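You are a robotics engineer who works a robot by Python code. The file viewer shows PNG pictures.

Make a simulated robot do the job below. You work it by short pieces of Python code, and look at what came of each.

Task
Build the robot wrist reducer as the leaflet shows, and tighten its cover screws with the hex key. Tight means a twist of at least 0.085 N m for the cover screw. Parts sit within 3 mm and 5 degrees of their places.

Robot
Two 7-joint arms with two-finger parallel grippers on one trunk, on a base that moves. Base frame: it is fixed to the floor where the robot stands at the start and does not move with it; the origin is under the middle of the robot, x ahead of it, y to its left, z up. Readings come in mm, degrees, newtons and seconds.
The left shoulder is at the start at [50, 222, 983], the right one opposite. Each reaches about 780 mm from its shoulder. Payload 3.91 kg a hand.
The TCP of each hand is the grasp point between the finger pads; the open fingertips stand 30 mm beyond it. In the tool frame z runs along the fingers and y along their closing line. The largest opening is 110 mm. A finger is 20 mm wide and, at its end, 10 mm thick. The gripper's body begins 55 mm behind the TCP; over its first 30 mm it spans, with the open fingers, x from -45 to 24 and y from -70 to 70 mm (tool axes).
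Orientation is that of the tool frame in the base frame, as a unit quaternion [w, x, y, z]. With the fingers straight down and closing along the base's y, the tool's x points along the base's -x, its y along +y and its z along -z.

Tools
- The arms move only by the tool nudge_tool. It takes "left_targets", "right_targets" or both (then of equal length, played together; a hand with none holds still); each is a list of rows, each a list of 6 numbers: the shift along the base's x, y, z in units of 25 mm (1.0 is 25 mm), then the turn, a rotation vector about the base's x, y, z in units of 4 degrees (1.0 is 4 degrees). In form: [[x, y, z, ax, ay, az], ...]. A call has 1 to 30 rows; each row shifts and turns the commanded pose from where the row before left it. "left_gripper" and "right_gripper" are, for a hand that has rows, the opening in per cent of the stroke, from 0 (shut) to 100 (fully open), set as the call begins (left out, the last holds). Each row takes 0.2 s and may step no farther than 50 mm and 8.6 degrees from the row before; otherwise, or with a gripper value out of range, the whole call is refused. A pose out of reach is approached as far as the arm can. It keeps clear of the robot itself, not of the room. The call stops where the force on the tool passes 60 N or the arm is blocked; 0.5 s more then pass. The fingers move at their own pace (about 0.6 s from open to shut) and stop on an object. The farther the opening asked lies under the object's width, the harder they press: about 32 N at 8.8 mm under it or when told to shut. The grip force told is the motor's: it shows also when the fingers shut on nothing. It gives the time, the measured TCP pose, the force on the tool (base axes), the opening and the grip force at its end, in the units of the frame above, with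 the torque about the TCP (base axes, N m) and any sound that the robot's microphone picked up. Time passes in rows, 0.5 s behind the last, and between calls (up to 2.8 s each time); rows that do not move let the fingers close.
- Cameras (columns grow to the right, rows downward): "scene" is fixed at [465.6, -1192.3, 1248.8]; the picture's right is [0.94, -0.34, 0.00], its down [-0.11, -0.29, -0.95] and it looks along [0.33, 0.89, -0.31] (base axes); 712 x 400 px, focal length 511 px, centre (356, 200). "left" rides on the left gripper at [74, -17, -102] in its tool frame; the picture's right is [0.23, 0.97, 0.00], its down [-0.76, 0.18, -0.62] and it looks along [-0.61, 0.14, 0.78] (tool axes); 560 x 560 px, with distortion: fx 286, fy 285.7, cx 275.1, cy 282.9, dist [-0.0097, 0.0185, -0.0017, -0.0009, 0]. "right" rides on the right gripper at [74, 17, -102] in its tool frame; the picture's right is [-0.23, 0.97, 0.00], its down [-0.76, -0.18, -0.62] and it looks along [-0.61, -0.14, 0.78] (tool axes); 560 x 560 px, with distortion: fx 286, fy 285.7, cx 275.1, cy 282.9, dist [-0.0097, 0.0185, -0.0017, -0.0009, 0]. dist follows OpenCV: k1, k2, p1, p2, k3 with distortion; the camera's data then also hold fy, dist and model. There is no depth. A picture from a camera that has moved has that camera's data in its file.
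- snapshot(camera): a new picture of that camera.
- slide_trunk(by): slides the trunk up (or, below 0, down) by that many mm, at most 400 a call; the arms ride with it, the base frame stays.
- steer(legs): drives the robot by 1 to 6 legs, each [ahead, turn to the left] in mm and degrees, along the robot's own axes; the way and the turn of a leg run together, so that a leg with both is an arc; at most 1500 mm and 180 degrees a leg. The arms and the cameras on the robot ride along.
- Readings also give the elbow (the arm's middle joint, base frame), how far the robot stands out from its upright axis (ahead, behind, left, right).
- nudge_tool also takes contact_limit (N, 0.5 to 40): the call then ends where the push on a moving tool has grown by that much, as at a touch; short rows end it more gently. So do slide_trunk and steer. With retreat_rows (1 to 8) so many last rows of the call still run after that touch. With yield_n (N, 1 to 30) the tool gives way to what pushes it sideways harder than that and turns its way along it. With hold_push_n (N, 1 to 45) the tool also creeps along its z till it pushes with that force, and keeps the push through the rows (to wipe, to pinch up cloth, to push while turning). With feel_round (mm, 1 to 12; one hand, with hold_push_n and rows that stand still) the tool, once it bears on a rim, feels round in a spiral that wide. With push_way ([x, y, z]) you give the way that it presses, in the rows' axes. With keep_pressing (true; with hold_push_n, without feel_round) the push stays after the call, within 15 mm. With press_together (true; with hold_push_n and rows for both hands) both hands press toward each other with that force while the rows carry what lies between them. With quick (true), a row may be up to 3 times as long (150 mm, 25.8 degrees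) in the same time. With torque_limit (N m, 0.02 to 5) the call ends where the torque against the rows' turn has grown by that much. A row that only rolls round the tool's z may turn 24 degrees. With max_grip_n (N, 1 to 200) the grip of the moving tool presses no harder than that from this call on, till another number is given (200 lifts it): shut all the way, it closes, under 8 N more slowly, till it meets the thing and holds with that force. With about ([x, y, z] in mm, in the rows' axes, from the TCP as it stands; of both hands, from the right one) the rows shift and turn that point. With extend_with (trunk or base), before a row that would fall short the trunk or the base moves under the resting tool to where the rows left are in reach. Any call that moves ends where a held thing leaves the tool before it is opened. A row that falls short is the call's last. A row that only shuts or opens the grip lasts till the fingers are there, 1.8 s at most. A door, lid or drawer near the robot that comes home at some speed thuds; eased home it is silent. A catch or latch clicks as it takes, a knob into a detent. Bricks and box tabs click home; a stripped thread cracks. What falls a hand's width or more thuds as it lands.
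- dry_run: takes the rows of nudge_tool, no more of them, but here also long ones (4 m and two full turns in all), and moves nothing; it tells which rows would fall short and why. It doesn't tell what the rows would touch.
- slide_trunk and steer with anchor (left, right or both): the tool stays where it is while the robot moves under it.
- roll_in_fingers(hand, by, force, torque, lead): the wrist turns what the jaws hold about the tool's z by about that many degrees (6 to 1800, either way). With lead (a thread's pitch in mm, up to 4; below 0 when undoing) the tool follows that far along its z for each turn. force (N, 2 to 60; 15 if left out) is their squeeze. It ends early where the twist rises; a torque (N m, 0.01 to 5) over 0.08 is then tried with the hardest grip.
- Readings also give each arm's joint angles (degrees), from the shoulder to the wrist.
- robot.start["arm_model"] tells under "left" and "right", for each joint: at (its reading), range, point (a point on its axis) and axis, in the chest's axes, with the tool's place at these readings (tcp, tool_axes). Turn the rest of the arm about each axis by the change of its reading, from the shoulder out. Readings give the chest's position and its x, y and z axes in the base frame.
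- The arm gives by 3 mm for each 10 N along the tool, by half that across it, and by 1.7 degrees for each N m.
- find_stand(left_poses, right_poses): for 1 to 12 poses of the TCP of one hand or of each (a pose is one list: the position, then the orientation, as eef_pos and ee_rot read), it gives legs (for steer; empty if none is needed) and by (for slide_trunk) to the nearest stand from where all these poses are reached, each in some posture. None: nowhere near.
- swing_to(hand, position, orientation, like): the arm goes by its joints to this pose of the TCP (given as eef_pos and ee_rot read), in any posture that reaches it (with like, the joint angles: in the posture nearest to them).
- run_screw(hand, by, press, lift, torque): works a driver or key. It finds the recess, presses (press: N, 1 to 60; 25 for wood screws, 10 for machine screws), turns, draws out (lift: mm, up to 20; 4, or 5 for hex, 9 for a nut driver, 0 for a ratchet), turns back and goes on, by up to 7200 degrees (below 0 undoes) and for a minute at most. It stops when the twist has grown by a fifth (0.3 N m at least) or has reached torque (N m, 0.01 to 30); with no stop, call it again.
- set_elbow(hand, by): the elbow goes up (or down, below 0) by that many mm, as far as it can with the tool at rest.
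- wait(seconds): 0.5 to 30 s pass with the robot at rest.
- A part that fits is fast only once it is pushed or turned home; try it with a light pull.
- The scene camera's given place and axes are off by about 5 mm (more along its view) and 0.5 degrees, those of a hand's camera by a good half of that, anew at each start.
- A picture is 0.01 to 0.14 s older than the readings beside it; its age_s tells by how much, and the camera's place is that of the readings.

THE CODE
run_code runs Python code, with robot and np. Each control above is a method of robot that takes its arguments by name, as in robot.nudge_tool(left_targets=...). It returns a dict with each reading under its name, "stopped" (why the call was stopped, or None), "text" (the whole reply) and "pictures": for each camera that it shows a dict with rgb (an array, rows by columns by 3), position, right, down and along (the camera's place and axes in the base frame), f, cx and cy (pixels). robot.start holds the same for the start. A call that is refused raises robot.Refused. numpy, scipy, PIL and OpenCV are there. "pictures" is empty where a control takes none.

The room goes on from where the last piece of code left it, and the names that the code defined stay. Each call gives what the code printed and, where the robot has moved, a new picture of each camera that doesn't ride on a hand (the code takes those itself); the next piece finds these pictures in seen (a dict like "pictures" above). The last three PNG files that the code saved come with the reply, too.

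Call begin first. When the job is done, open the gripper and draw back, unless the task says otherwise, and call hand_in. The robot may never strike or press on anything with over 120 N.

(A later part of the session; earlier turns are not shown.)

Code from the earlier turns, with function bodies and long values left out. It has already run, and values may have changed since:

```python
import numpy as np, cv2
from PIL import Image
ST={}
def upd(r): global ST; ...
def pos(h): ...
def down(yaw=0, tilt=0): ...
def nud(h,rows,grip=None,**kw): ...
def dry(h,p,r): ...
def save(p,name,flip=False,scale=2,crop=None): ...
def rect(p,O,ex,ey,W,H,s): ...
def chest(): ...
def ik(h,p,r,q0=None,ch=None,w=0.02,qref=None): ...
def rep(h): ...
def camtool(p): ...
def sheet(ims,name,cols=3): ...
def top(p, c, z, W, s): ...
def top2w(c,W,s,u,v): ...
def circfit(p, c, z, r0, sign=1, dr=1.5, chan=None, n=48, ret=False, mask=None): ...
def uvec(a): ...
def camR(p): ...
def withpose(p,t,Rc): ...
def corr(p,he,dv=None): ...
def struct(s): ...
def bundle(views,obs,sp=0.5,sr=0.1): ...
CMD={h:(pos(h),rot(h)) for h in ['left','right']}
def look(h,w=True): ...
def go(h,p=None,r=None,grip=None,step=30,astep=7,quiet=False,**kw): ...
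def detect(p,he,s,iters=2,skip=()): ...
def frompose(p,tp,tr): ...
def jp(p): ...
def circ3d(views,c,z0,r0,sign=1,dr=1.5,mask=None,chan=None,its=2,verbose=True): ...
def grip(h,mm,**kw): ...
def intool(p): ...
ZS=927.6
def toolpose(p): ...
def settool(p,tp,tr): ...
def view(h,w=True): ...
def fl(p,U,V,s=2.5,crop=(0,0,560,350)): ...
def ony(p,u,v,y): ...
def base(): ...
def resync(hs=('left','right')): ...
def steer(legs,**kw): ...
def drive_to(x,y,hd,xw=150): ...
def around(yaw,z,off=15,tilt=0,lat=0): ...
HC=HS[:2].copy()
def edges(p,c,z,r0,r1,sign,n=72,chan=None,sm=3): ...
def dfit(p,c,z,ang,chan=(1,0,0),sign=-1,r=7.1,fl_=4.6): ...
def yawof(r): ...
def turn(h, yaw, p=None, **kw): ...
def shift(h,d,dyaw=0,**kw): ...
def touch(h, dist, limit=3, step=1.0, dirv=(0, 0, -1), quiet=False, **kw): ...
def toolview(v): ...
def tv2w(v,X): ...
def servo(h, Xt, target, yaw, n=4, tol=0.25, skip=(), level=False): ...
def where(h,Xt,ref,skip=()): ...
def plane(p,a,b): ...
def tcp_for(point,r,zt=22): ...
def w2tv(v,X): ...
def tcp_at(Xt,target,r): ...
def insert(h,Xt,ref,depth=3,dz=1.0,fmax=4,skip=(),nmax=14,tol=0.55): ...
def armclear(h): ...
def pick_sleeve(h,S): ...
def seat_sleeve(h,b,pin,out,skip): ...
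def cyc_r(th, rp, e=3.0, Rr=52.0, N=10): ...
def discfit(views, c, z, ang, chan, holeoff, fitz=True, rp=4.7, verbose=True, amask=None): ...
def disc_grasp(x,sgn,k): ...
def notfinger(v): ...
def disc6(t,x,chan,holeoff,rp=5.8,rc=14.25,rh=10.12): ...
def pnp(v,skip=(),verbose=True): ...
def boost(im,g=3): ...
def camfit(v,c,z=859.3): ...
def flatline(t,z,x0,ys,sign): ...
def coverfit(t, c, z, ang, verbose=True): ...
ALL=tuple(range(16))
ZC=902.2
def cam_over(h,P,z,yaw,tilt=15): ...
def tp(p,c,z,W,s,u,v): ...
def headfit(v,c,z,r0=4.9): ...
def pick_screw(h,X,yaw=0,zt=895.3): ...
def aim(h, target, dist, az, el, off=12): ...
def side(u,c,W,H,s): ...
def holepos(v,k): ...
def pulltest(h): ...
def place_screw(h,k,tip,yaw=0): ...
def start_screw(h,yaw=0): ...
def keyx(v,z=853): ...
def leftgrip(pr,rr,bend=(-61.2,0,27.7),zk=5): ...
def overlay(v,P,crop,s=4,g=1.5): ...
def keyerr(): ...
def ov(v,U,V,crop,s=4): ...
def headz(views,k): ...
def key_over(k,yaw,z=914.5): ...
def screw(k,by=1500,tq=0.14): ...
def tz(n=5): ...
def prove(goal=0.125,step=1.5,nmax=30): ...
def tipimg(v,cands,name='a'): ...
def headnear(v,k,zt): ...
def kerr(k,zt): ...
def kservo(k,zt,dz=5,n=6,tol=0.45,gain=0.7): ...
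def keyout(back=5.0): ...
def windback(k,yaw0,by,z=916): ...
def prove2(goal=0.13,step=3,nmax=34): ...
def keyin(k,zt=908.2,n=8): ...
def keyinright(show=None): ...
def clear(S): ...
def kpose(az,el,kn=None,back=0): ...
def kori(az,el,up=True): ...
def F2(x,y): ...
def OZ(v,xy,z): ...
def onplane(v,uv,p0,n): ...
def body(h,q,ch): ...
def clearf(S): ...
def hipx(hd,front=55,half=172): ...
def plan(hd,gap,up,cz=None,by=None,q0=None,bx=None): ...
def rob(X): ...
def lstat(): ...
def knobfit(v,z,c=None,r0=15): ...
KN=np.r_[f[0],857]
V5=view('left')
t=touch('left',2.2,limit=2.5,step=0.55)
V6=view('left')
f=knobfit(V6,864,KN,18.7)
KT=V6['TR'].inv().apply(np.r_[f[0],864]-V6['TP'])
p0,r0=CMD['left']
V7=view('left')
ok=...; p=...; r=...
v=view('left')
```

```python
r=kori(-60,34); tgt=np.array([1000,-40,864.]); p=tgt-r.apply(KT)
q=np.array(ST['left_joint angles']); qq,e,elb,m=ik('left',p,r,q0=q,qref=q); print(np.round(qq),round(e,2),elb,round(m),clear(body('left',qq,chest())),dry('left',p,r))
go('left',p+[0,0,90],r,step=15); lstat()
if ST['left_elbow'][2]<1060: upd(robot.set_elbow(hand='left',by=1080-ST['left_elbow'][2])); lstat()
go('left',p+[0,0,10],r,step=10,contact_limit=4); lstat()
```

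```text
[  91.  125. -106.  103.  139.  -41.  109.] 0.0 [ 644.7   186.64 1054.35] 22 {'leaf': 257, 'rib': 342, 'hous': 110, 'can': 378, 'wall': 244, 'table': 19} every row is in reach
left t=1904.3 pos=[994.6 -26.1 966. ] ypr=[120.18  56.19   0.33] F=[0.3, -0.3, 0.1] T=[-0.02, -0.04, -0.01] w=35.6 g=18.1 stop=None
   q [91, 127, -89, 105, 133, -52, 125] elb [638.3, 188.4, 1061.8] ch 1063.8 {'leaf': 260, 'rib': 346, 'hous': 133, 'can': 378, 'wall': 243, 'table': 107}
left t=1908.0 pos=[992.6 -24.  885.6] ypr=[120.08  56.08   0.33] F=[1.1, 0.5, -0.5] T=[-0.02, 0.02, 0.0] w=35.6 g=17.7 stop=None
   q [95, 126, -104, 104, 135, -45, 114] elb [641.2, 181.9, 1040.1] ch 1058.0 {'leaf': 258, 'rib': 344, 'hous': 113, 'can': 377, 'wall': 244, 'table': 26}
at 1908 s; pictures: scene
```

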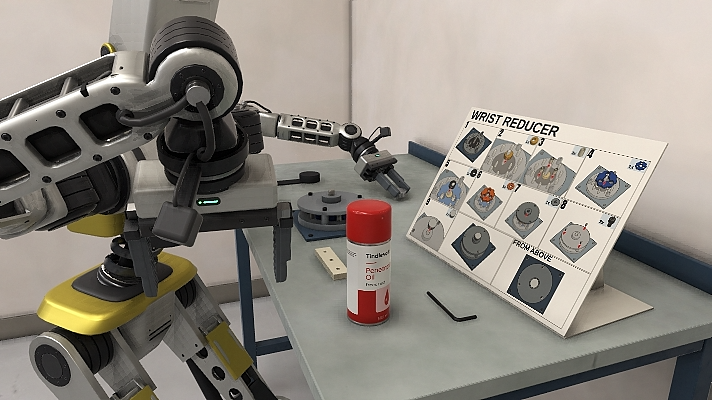

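```python
t=touch('left',13,limit=2,step=0.6); print(t)
if t:
    grip('left',56); upd(robot.wait(seconds=0.5)); v=view('left'); K2=V=v
    c=v['TP']+v['TR'].apply(KT); f=knobfit(v,864,c,18.7); print(c,f)
    p0,r0=CMD['left']; go('left',p0+r0.apply([0,0,-30])+[0,0,25],r0,step=6,contact_limit=4)
    go('left',CMD['left'][0]+[0,0,110],r0,step=15); lstat()
    v=view('left'); save(v,'a'); KN=np.r_[f[0],857]; print(knobfit(v,864,KN,18.7))
```

```text
left t=1912.0 pos=[993.5 -25.5 877.1] ypr=[120.08  56.08   0.33] F=[0.8, 1.1, 0.0] T=[-0.05, -0.01, 0.0] w=35.6 g=17.7 stop=stopped in row 17 (left hand): the force on the tool changed by as much as was asked; the commanded pose now lies on the row's line, as far along as the tool got
True
[1000.16  -38.24  863.34] (array([1000.01,  -37.81]), np.float64(18.627072133915938), 0.09306504632284529)
left t=1916.4 pos=[981.6  -3.6 918.3] ypr=[120.08  56.08   0.33] F=[0.2, 0.6, -0.8] T=[-0.01, 0.06, -0.02] w=55.8 g=0.0 stop=None
left t=1918.3 pos=[ 982.    -4.5 1028.7] ypr=[120.08  56.08   0.33] F=[-0.2, -0.5, 0.0] T=[-0.01, 0.05, 0.01] w=55.8 g=0.1 stop=None
   q [85, 129, -76, 103, 137, -61, 127] elb [626.4, 188.9, 1087.8] ch 1067.8 {'leaf': 288, 'rib': 372, 'hous': 141, 'can': 377, 'wall': 255, 'table': 163}
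(array([999.77, -37.62]), np.float64(18.724327224110592), 0.10090113939517842)
at 1919 s; pictures: scene, a.png
```

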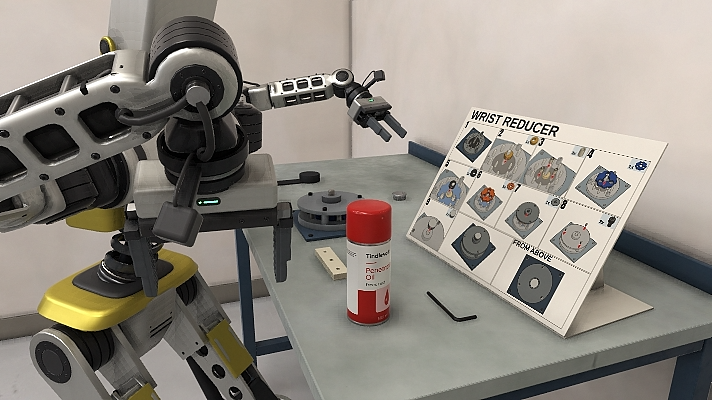

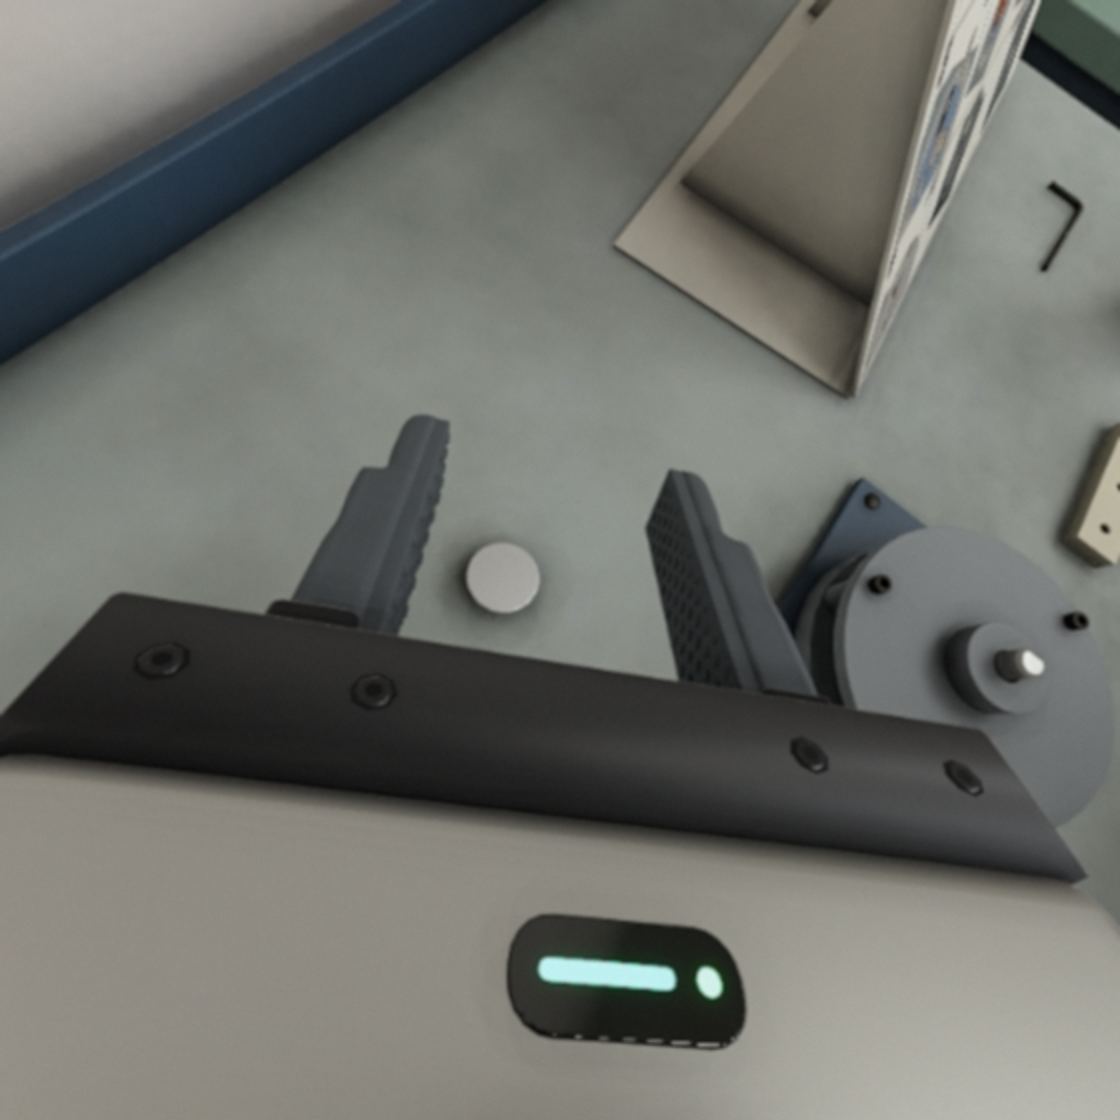

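```python
r=upd(robot.slide_trunk(by=70)); resync(); print(r['stopped'],pos('left'))
KN=np.array([999.9,-37.7,857])
go('left',[990,-20,1060],down(90,25),quiet=True); lstat()
go('left',[1000,-30,1020],down(30,0),quiet=True); lstat()
go('left',[KN[0],KN[1],960],down(-30,0)); lstat()
v=view('left'); f=knobfit(v,864,KN,18.7); print(f,v['TP']); save(v,'a')
```

```text
None [ 982.9   -3.6 1098.1]
   q [69, 110, -59, 91, 120, -90, 116] elb [722.4, 158.4, 1175.0] ch 1135.3 {'leaf': 222, 'rib': 318, 'hous': 199, 'can': 391, 'wall': 224, 'table': 230}
   q [63, 101, -54, 96, 96, -98, 69] elb [768.3, 134.1, 1163.5] ch 1135.3 {'leaf': 182, 'rib': 270, 'hous': 197, 'can': 391, 'wall': 204, 'table': 222}
left t=1926.7 pos=[999.7 -39.3 959.6] ypr=[-30.27  -0.17  -0.19] F=[0.7, 0.2, -0.2] T=[-0.01, 0.02, -0.03] w=55.8 g=0.0 stop=None
   q [58, 101, -61, 99, 96, -87, 10] elb [768.5, 133.9, 1163.4] ch 1135.3 {'leaf': 163, 'rib': 251, 'hous': 149, 'can': 391, 'wall': 204, 'table': 162}
(array([999.9 , -37.69]), np.float64(18.655893934064427), 0.048245371971518125) [1000.27  -39.29  959.8 ]
at 1927 s; pictures: scene, a.png
```

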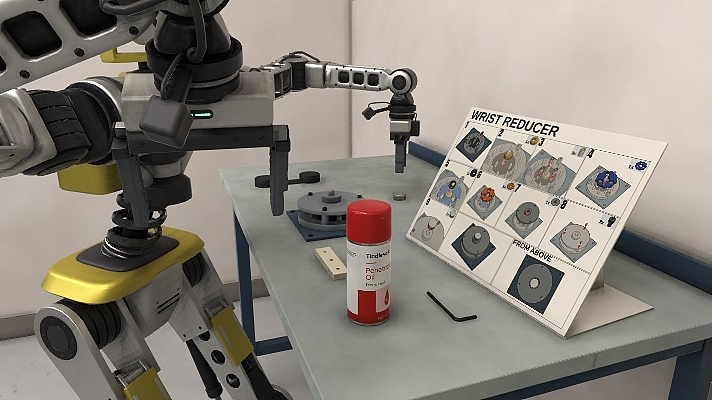

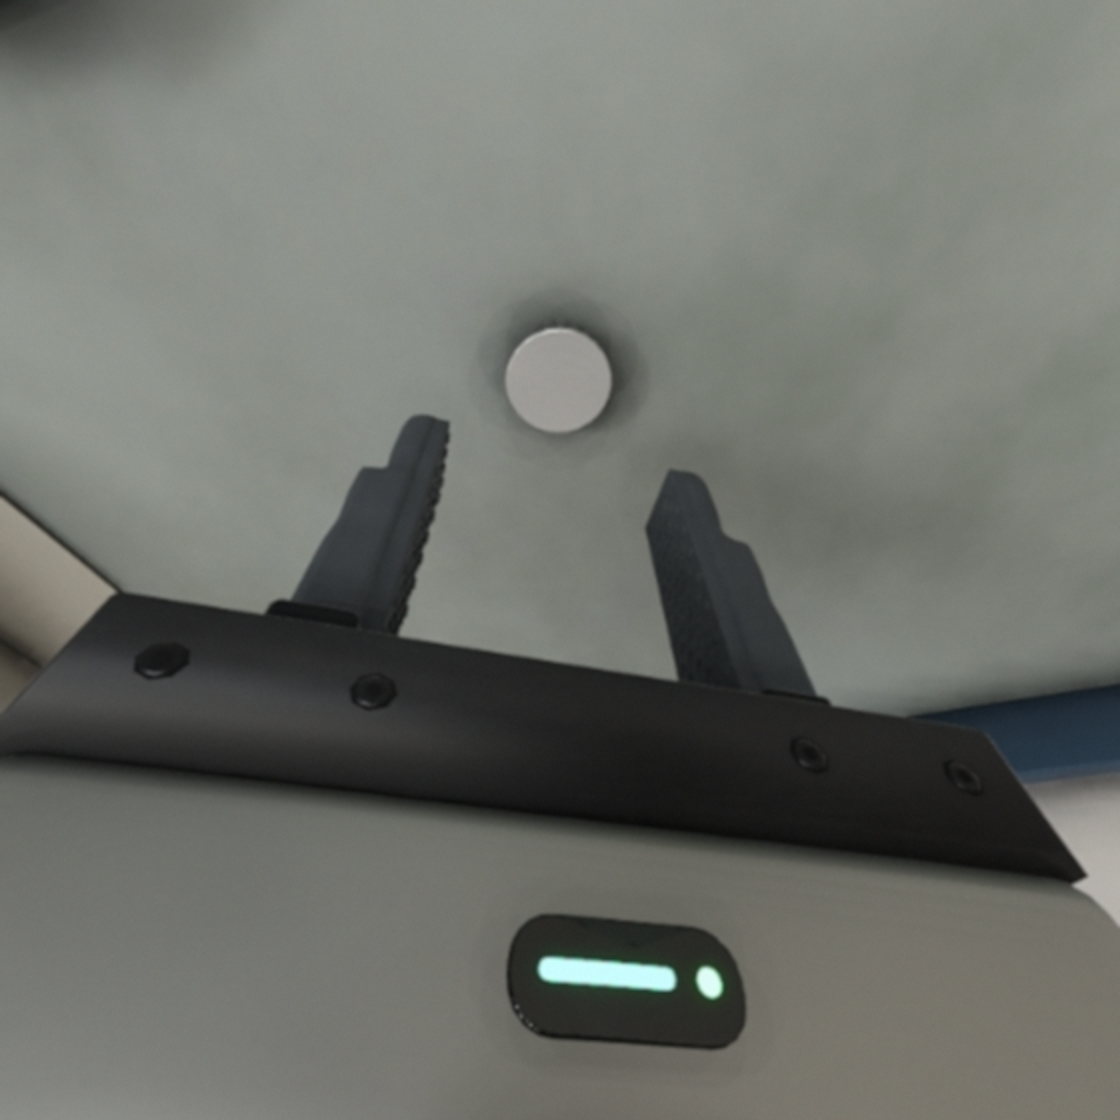

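```python
go('left',[KN[0],KN[1],900],down(-30,0),step=10,quiet=True)
go('left',[KN[0],KN[1],883.5],down(-30,0),step=3,contact_limit=3,quiet=True)
for i in range(4):
    v=view('left'); f=knobfit(v,864,KN,18.7); e=np.r_[f[0]-v['TP'][:2],883.3-v['TP'][2]]; print(e,f[1])
    if np.linalg.norm(e[:2])<0.7 and abs(e[2])<0.8: break
    shift('left',e*0.8,quiet=True,contact_limit=3)
nud('left',[[0]*6]*3,grip=0,max_grip_n=20); upd(robot.wait(seconds=1)); 
nud('left',[[0]*6]*2,grip=0,max_grip_n=200); rep('left')
v=view('left'); f=knobfit(v,864,KN,18.7); ktop=w2tv(v,np.r_[f[0],864]); print(f,ktop); save(v,'a')
go('left',CMD['left'][0]+[0,0,30],step=5,quiet=True); go('left',CMD['left'][0]+[0,0,170],step=20)
v=view('left'); save(v,'b')
```

```text
[ 1.36  1.74 -0.02] 18.767717013145493
[ 0.92  0.15 -0.35] 18.769266190993385
[-0.06 -0.42 -0.93] 18.890763864732794
[ 0.01 -0.53  0.17] 18.872343514337967
left t=1936.9 pos=[999.9 -37.2 881.8] ypr=[-30.02  -0.06  -0.22] F=[0.1, -0.8, 0.6] T=[0.01, 0.01, -0.02] w=35.1 g=31.2 stop=None
(array([1000.83,  -37.  ]), np.float64(18.846729898444984), 0.105298236861735) [  0.25   0.32 -19.03]
left t=1941.3 pos=[1000.5  -37.  1082.3] ypr=[-30.02  -0.12  -0.44] F=[-1.3, 0.4, -1.2] T=[0.03, -0.03, 0.0] w=35.1 g=31.0 stop=None
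at 1942 s; pictures: scene, a.png, b.png
```

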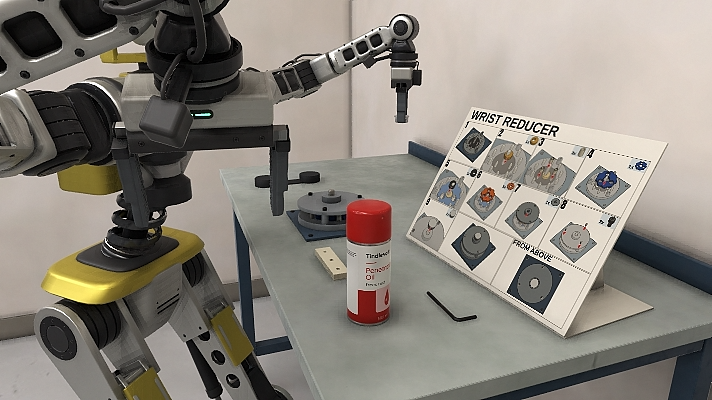

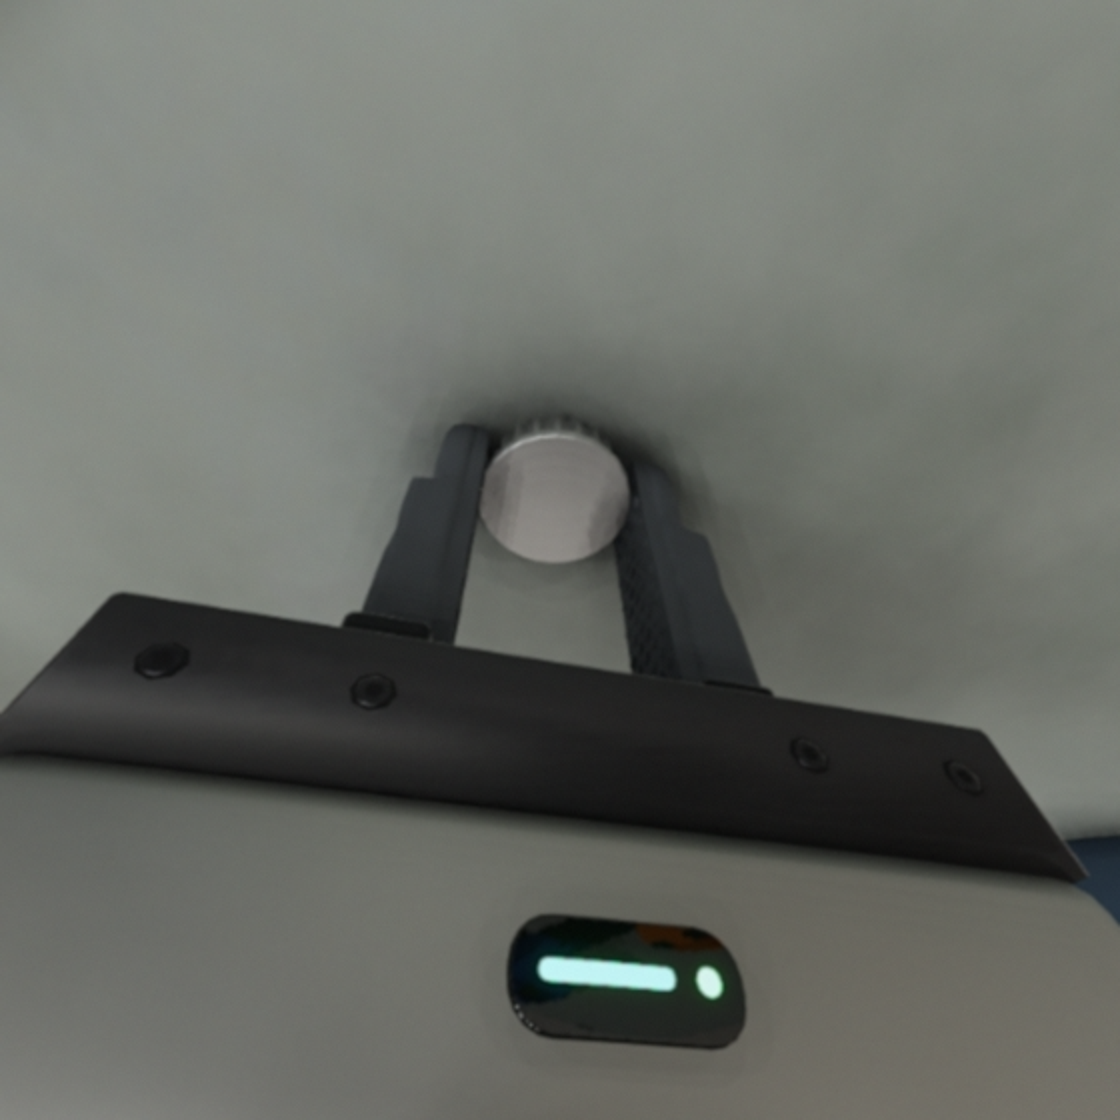

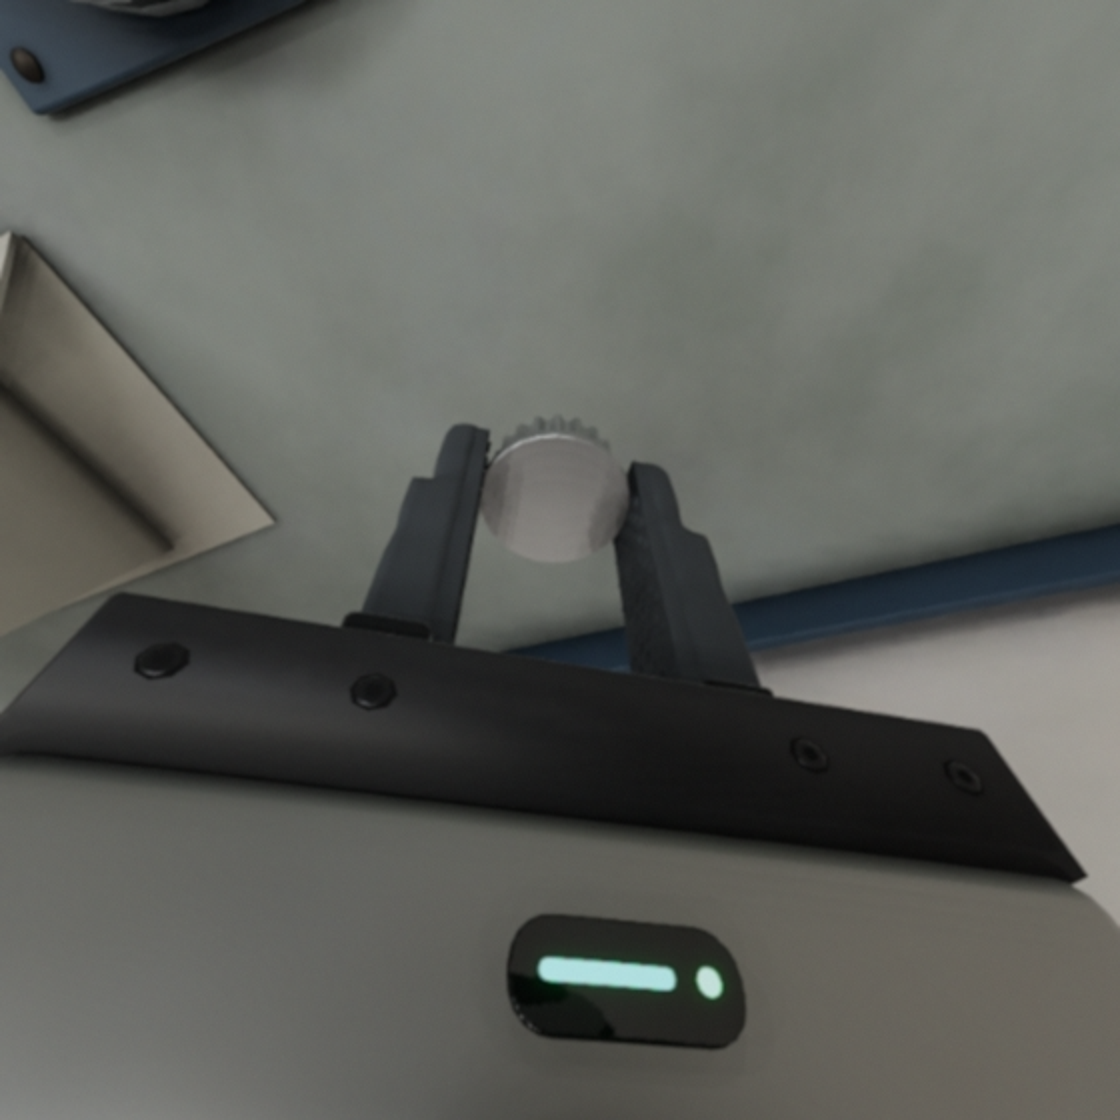

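```python
r=upd(robot.slide_trunk(by=1170-chest()[0][2])); resync(); print(pos('left'),pos('right'),ST['right_elbow'])
go('right',pos('right')+[0,0,30],down(30,-20),quiet=True)
steer([[-250,0]])
x0,y0,h0=base(); steer([[0,-10-h0]])
x0,y0,h0=base(); steer([[(340-x0)/np.cos(np.radians(h0)),0]])
print(pos('left'),pos('right'),ST['right_elbow'],armclear('right')); lstat(); print(ST['right_joint angles'])
```

```text
[ 999.9  -37.4 1117.6] [ 487.3 -732.5 1156.4] [224.0, -727.7, 1227.7]
steer None [221.8 -79.2 -40.7] 1173.0
steer None [222.  -79.2  -9.9] 1173.0
steer None [ 345.  -101.3   -9.9] 1171.7
[ 741.9  380.6 1118.2] [ 661.8 -479.8 1187. ] [391.6, -620.0, 1225.4] 322
   q [72, 94, -47, 92, 93, -114, 11] elb [480.3, 406.3, 1189.6] ch 1171.7 {'leaf': 635, 'rib': 697, 'hous': 390, 'can': 649, 'wall': 483, 'table': 320}
[122.9, 73.8, -90.7, 102.9, 119.5, -101.4, -33.5]
at 1951 s; pictures: scene
```

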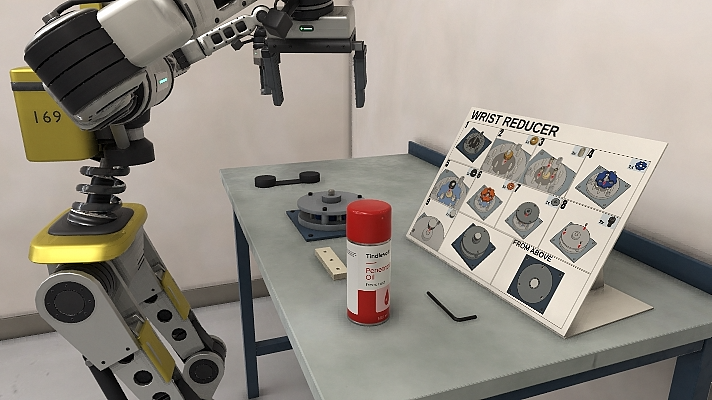

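```python
rl2=down(-90,-90); pl2=np.array([790,20,1110.]); tgt=pl2+rl2.apply([0,0,32.7])
q=np.array(ST['left_joint angles']); qq,e,elb,m=ik('left',pl2,rl2,q0=q,qref=q); print(np.round(qq),round(e,2),elb,round(m),clear(body('left',qq,chest())),dry('left',pl2,rl2))
pr2,rr2=aim('right',tgt,125,-90,0,off=14); q=np.array(ST['right_joint angles']); qq,e,elb,m=ik('right',pr2,rr2,q0=q,qref=q); print(pr2,np.round(qq),round(e,2),elb,round(m),clear(body('right',qq,chest())))
print('knob in right tool',rr2.inv().apply(tgt-pr2),'left body corners',[np.round(rr2.inv().apply(pl2+rl2.apply([x,0,-55])-pr2)).tolist() for x in (-45,24)])
go('left',[790,150,1120],down(-60,-45),quiet=True); go('left',pl2,rl2); lstat()
go('right',[760,-300,1190],down(70,-45),quiet=True); print(armclear('right'))
go('right',pr2-rr2.apply([0,0,60]),rr2,quiet=True); print(armclear('right'),ST['right_elbow'],ST['right_joint angles'])
v=view('right'); save(v,'a',flip=True)
```

```text
[ 24.  64. -20. 108. 151. -56. -75.] 0.0 [ 548.23  358.44 1056.28] 13 {'leaf': 387, 'rib': 470, 'hous': 208, 'can': 599, 'wall': 423, 'table': 151} left hand would fall short: row 6, 7 (row 6: joint 5 at its end (1 is at the shoulder); short by 8.0 mm and 3.0 degrees; another posture of the arm reaches the last pose; with extend_with the robot looks for a place from which the rows are in reach)
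[ 810.2   -22.39 1157.14] [ 82.  13. -72.  81. 131. -44. -52.] 0.0 [ 635.64 -426.92 1136.27] 33 {'leaf': 218, 'rib': 256, 'hous': 156, 'can': 108, 'wall': 403, 'table': 231}
knob in right tool [43.39 20.2  20.81] left body corners [[-21.0, 20.0, 95.0], [45.0, 20.0, 112.0]]
left t=1955.4 pos=[ 791.9   20.  1110. ] ypr=[ -0.06 -89.89 -90.06] F=[-0.1, -0.8, -0.8] T=[0.02, -0.01, 0.01] w=35.1 g=31.1 stop=None
   q [40, 73, -43, 107, 165, -52, -86] elb [555.1, 372.1, 1100.0] ch 1170.1 {'leaf': 387, 'rib': 469, 'hous': 209, 'can': 599, 'wall': 420, 'table': 158}
274
162 [617.0, -467.7, 1154.3] [84.2, 21.8, -73.6, 84.3, 139.4, -47.3, -56.4]
at 1960 s; pictures: scene, a.png
```

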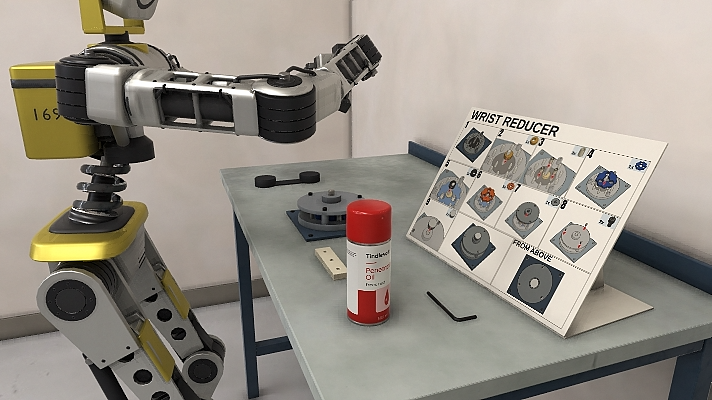

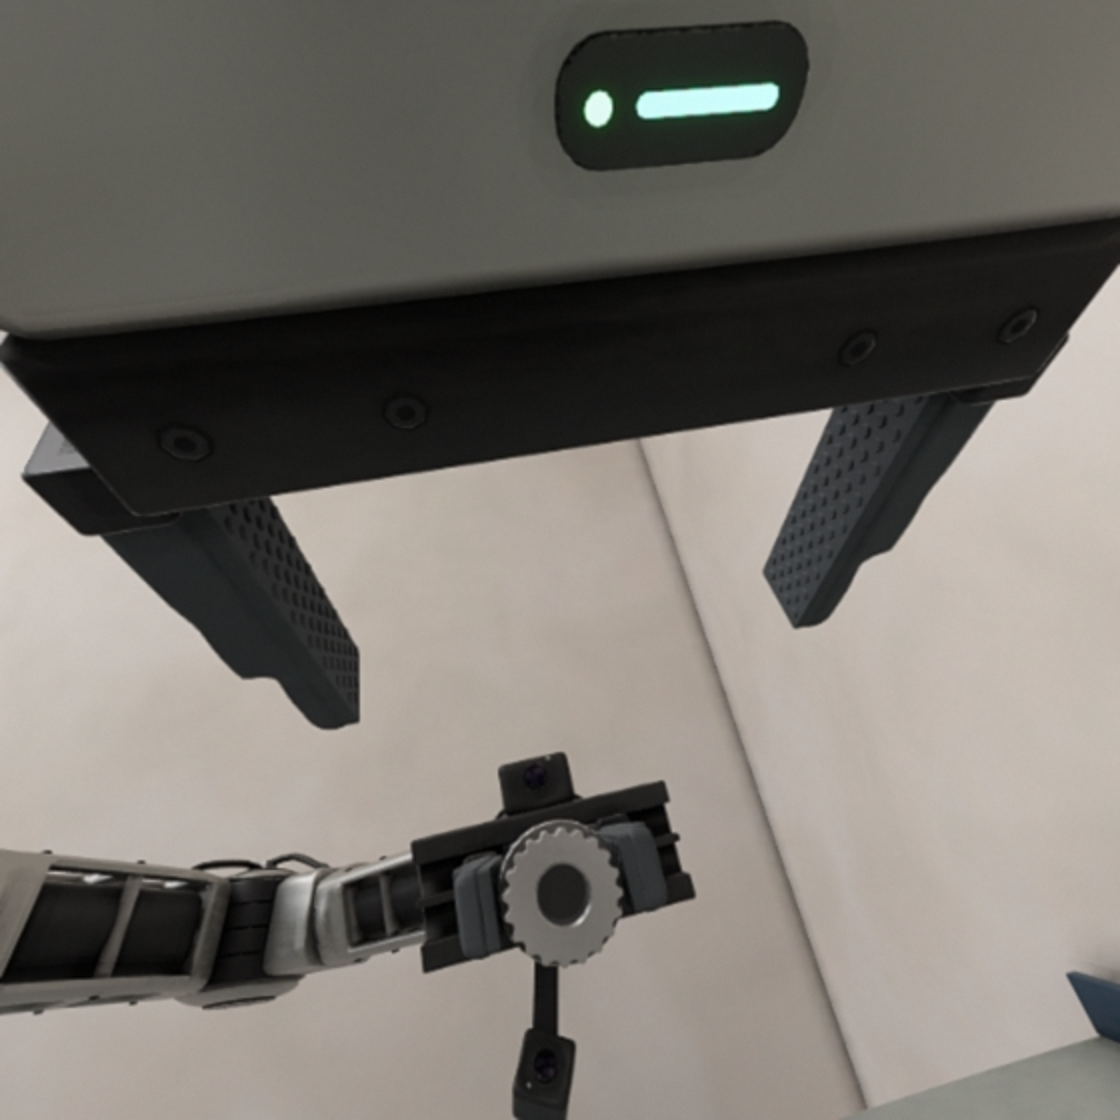

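```python
go('right',pr2+rr2.apply([0,0,10]),rr2,step=10,contact_limit=4); print(armclear('right'))
vr=view('right'); vl=view('left'); U1=(vr,vl)
c=tv2w(vl,[0.25,0.3,-32.7]); ex=vl['TR'].apply([0,1,0]); ey=vl['TR'].apply([1,0,0])
def under(vr,vl,W=46,s=22,z=-32.7):
    c=tv2w(vl,[0,0,z]); ex=-vl['TR'].apply([0,1,0]); ey=vl['TR'].apply([1,0,0])
    return rect(vr,c-W/2*ex-W/2*ey,ex,ey,W,W,s)
im=under(vr,vl); im=np.array(im).astype(float); im=np.clip((im/np.percentile(im,99))**0.7*250,0,255).astype(np.uint8); Image.fromarray(im).save('a.png'); save(vr,'b',flip=True)
```

```text
right t=1963.7 pos=[ 810.   -12.5 1154.5] ypr=[ 89.94 -76.22  -0.06] F=[-0.5, 0.4, 0.0] T=[-0.01, -0.05, 0.0] w=109.9 g=0.0 stop=None
176
at 1965 s; pictures: scene, a.png, b.png
```

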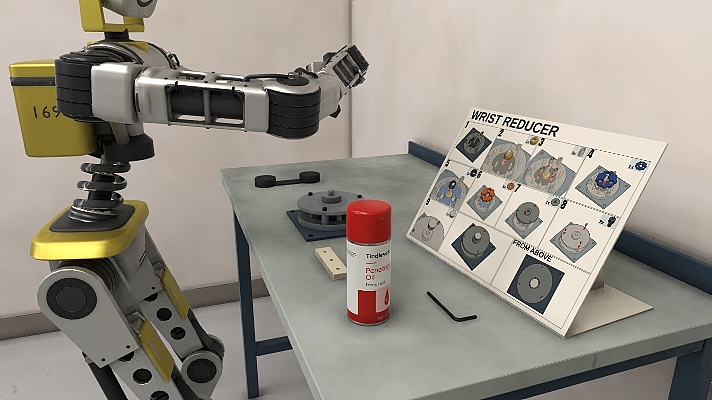

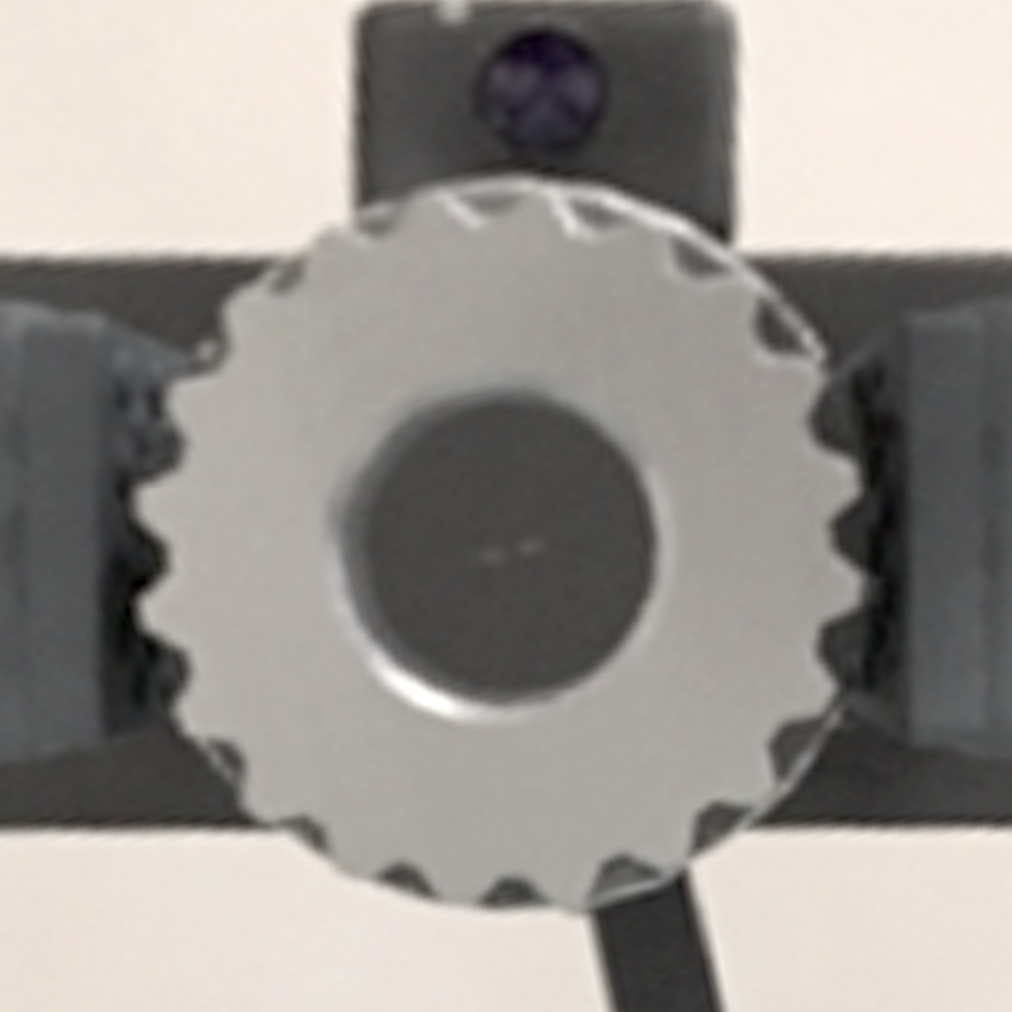

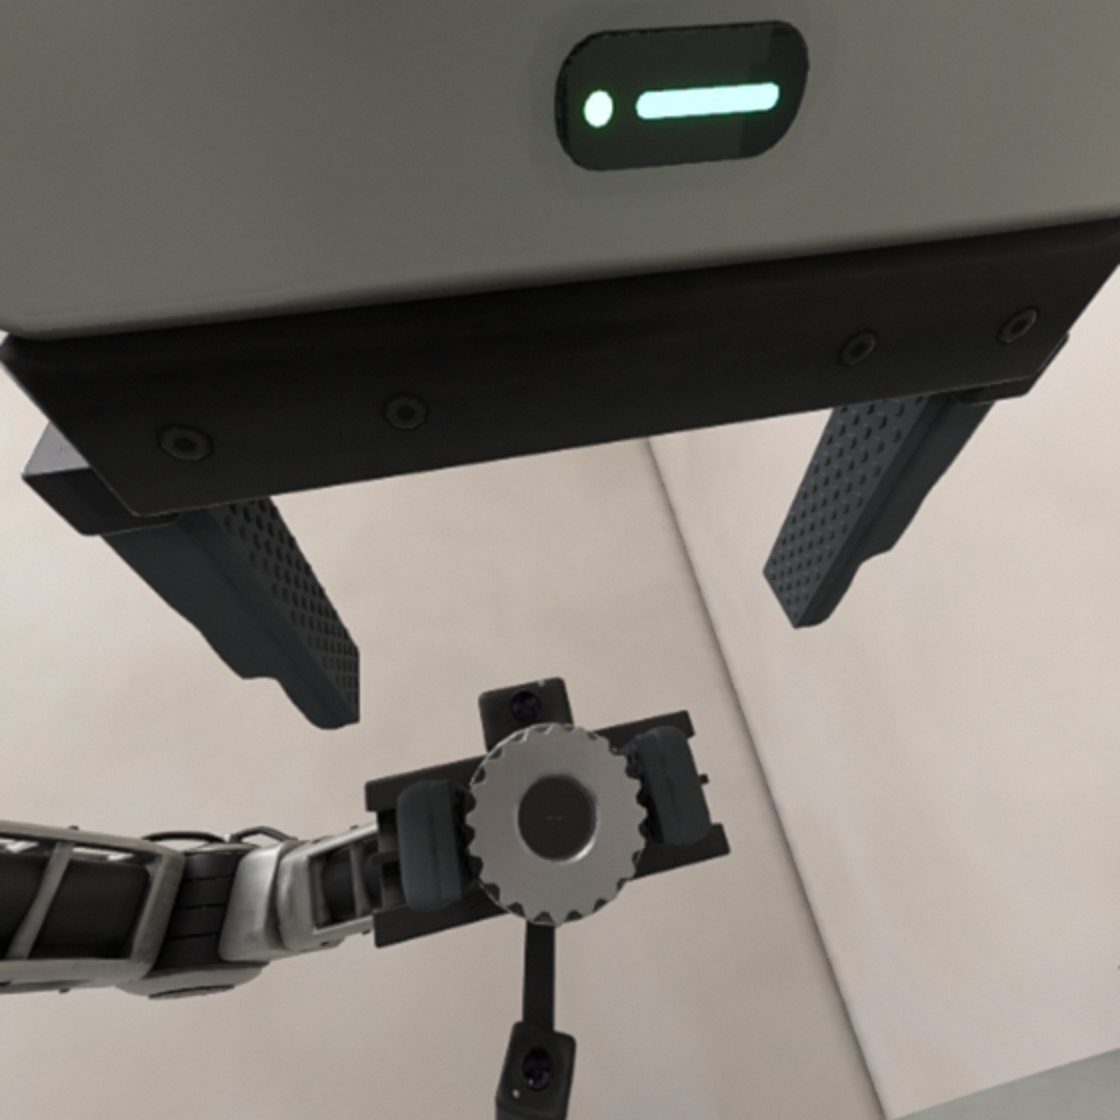

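```python
go('right',pr2-rr2.apply([0,0,150])+[0,0,20],rr2,quiet=True); print(armclear('right'),ST['right_elbow'])
go('right',[720,-400,1180],down(70,-45),quiet=True); print(armclear('right'),ST['right_elbow'])
go('left',[790,0,1100],down(-60,-45),quiet=True); go('left',[785,-100,1060],down(-30,0),quiet=True)
go('left',[HC[0],HC[1],1005],down(-20,0)); lstat()
v=view('left'); save(v,'a'); 
vp=pnp(v,skip=ALL)
for nm,z,r0,sg in (('shaft',ZS,7,1),('hub',916,22,1),('cover',ZC,76,1)):
    print(nm,circfit(vp,np.r_[HC[:2],z],z,r0,sg,dr=2))
tv=toolview(v); print(circfit(tv,[0,0,-17.8],-17.8,18.7,1,dr=2))
for el,d in ((12,230),(15,200)):
    p,r=aim('right',[HC[0],HC[1],935],d,-100,el,off=10); q=np.array(ST['right_joint angles']); qq,e,elb,m=ik('right',p,r,q0=q,qref=q); print(p,np.round(qq),round(e,2),elb,round(m),clear(body('right',qq,chest())))
```

```text
163 [587.2, -512.6, 1155.1]
266 [426.8, -617.3, 1194.6]
left t=1973.9 pos=[ 779.5 -146.1 1005.9] ypr=[-20.04   0.13   0.09] F=[-0.6, -0.2, -1.2] T=[0.01, 0.0, 0.02] w=35.1 g=30.9 stop=None
   q [87, 18, -82, 92, 88, -97, 63] elb [727.5, 137.2, 1160.3] ch 1172.6 {'leaf': 196, 'rib': 245, 'hous': 134, 'can': 315, 'wall': 429, 'table': 209}
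pnp n 2 d [ 0.66 -0.4   0.3  -0.04 -0.03 -0.04] rms 0.11
shaft (array([ 780.32, -146.01]), np.float64(6.540699477877652), 0.5716450725257833)
hub (array([ 781.21, -145.77]), np.float64(21.989102403526186), 0.09048612355440255)
cover (array([ 781.29, -145.77]), np.float64(77.12081190256092), 0.05354790074748195)
(array([-0.74,  0.1 ]), np.float64(18.52802954635479), 0.09878623881670734)
[ 783.15 -252.6  1013.45] [ 64.  50. -72.  97. 134. -50. -70.] 0.0 [ 504.01 -573.14 1089.05] 30 {'leaf': 140, 'rib': 155, 'hous': 135, 'can': 40, 'wall': 437, 'table': 107}
[ 788.92 -219.88 1011.04] [ 68.  45. -75.  97. 128. -46. -62.] 0.0 [ 525.81 -559.85 1093.04] 36 {'leaf': 131, 'rib': 162, 'hous': 117, 'can': 53, 'wall': 430, 'table': 112}
at 1974 s; pictures: scene, a.png
```

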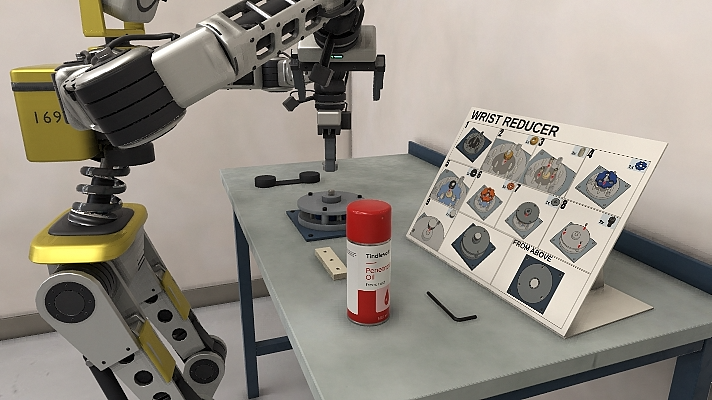

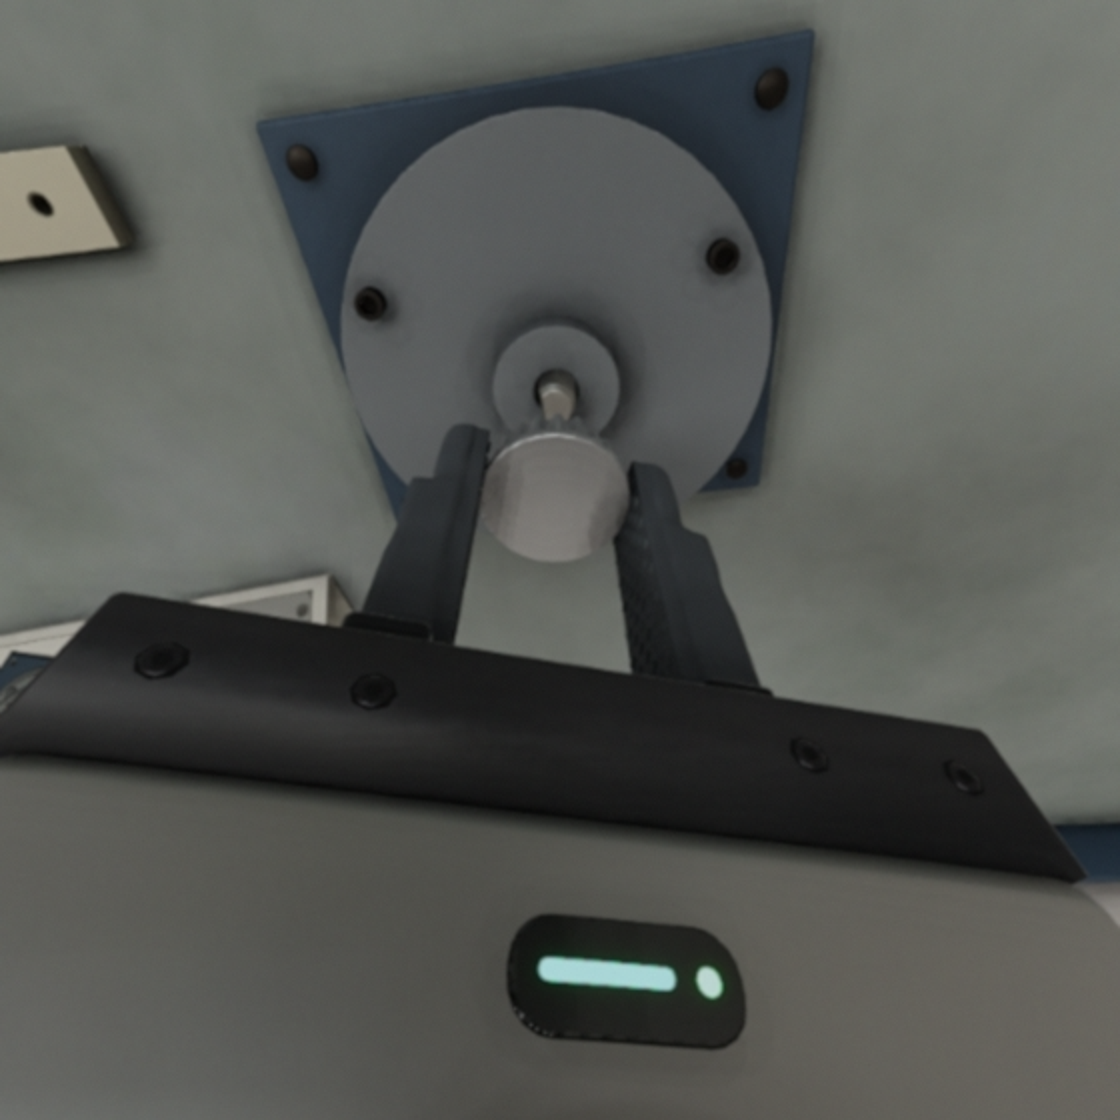

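```python
kb=np.array([-0.75,0.15,-32.0])
go('left',CMD['left'][0]-[0,0,33],step=6,contact_limit=3,quiet=True)
v=servo('left',kb,[HC[0],HC[1],ZS+3],-20,n=5,tol=0.45,skip=ALL)
save(v,'a'); print(circfit(v,np.r_[HC[:2],ZC],ZC,77,1,dr=2))
t=touch('left',16,limit=3,step=0.6); v,e=where('left',kb,[HC[0],HC[1],ZS],skip=ALL); save(v,'b')
s=robot.snapshot(camera='scene')['pictures']['scene']
Image.fromarray(s['rgb']).crop((295,150,365,225)).resize((980,1050),Image.BICUBIC).save('c.png')
```

```text
err [ -0.9    0.94 -12.42] 0.2 tilt [-0.04  0.06]
  err [ 0.79 -0.43 -0.26] 0.18 tilt [-0.07  0.1 ]
  err [ 0.29 -0.35 -0.19] 0.19 tilt [-0.06  0.04]
  err [ 0.38 -0.23  1.17] 0.2 tilt [-0.05  0.06]
  err [-0.69  0.03 -0.05] 0.19 tilt [-0.08  0.03]
  err [-0.62  0.01  0.15] 0.18 tilt [-0.1   0.01]
(array([ 781.36, -145.85]), np.float64(77.11532128891545), 0.09193124771199734)
left t=1985.4 pos=[ 781.3 -145.8  954.9] ypr=[-20.15  -0.11   0.02] F=[2.5, -0.8, -1.5] T=[-0.01, -0.11, 0.05] w=35.1 g=31.0 stop=stopped in row 13 (left hand): the force on the tool changed by as much as was asked; the commanded pose now lies on the row's line, as far along as the tool got
  at [ 0.17  0.36 -2.23] yaw -20.17 cmd [ 781.23 -146.49  954.9 ] F [2.5, -0.8, -1.5] T [-0.01, -0.11, 0.05] ch [ 343.1 -101.  1167.2]
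at 1985 s; pictures: scene, a.png, b.png, c.png
```

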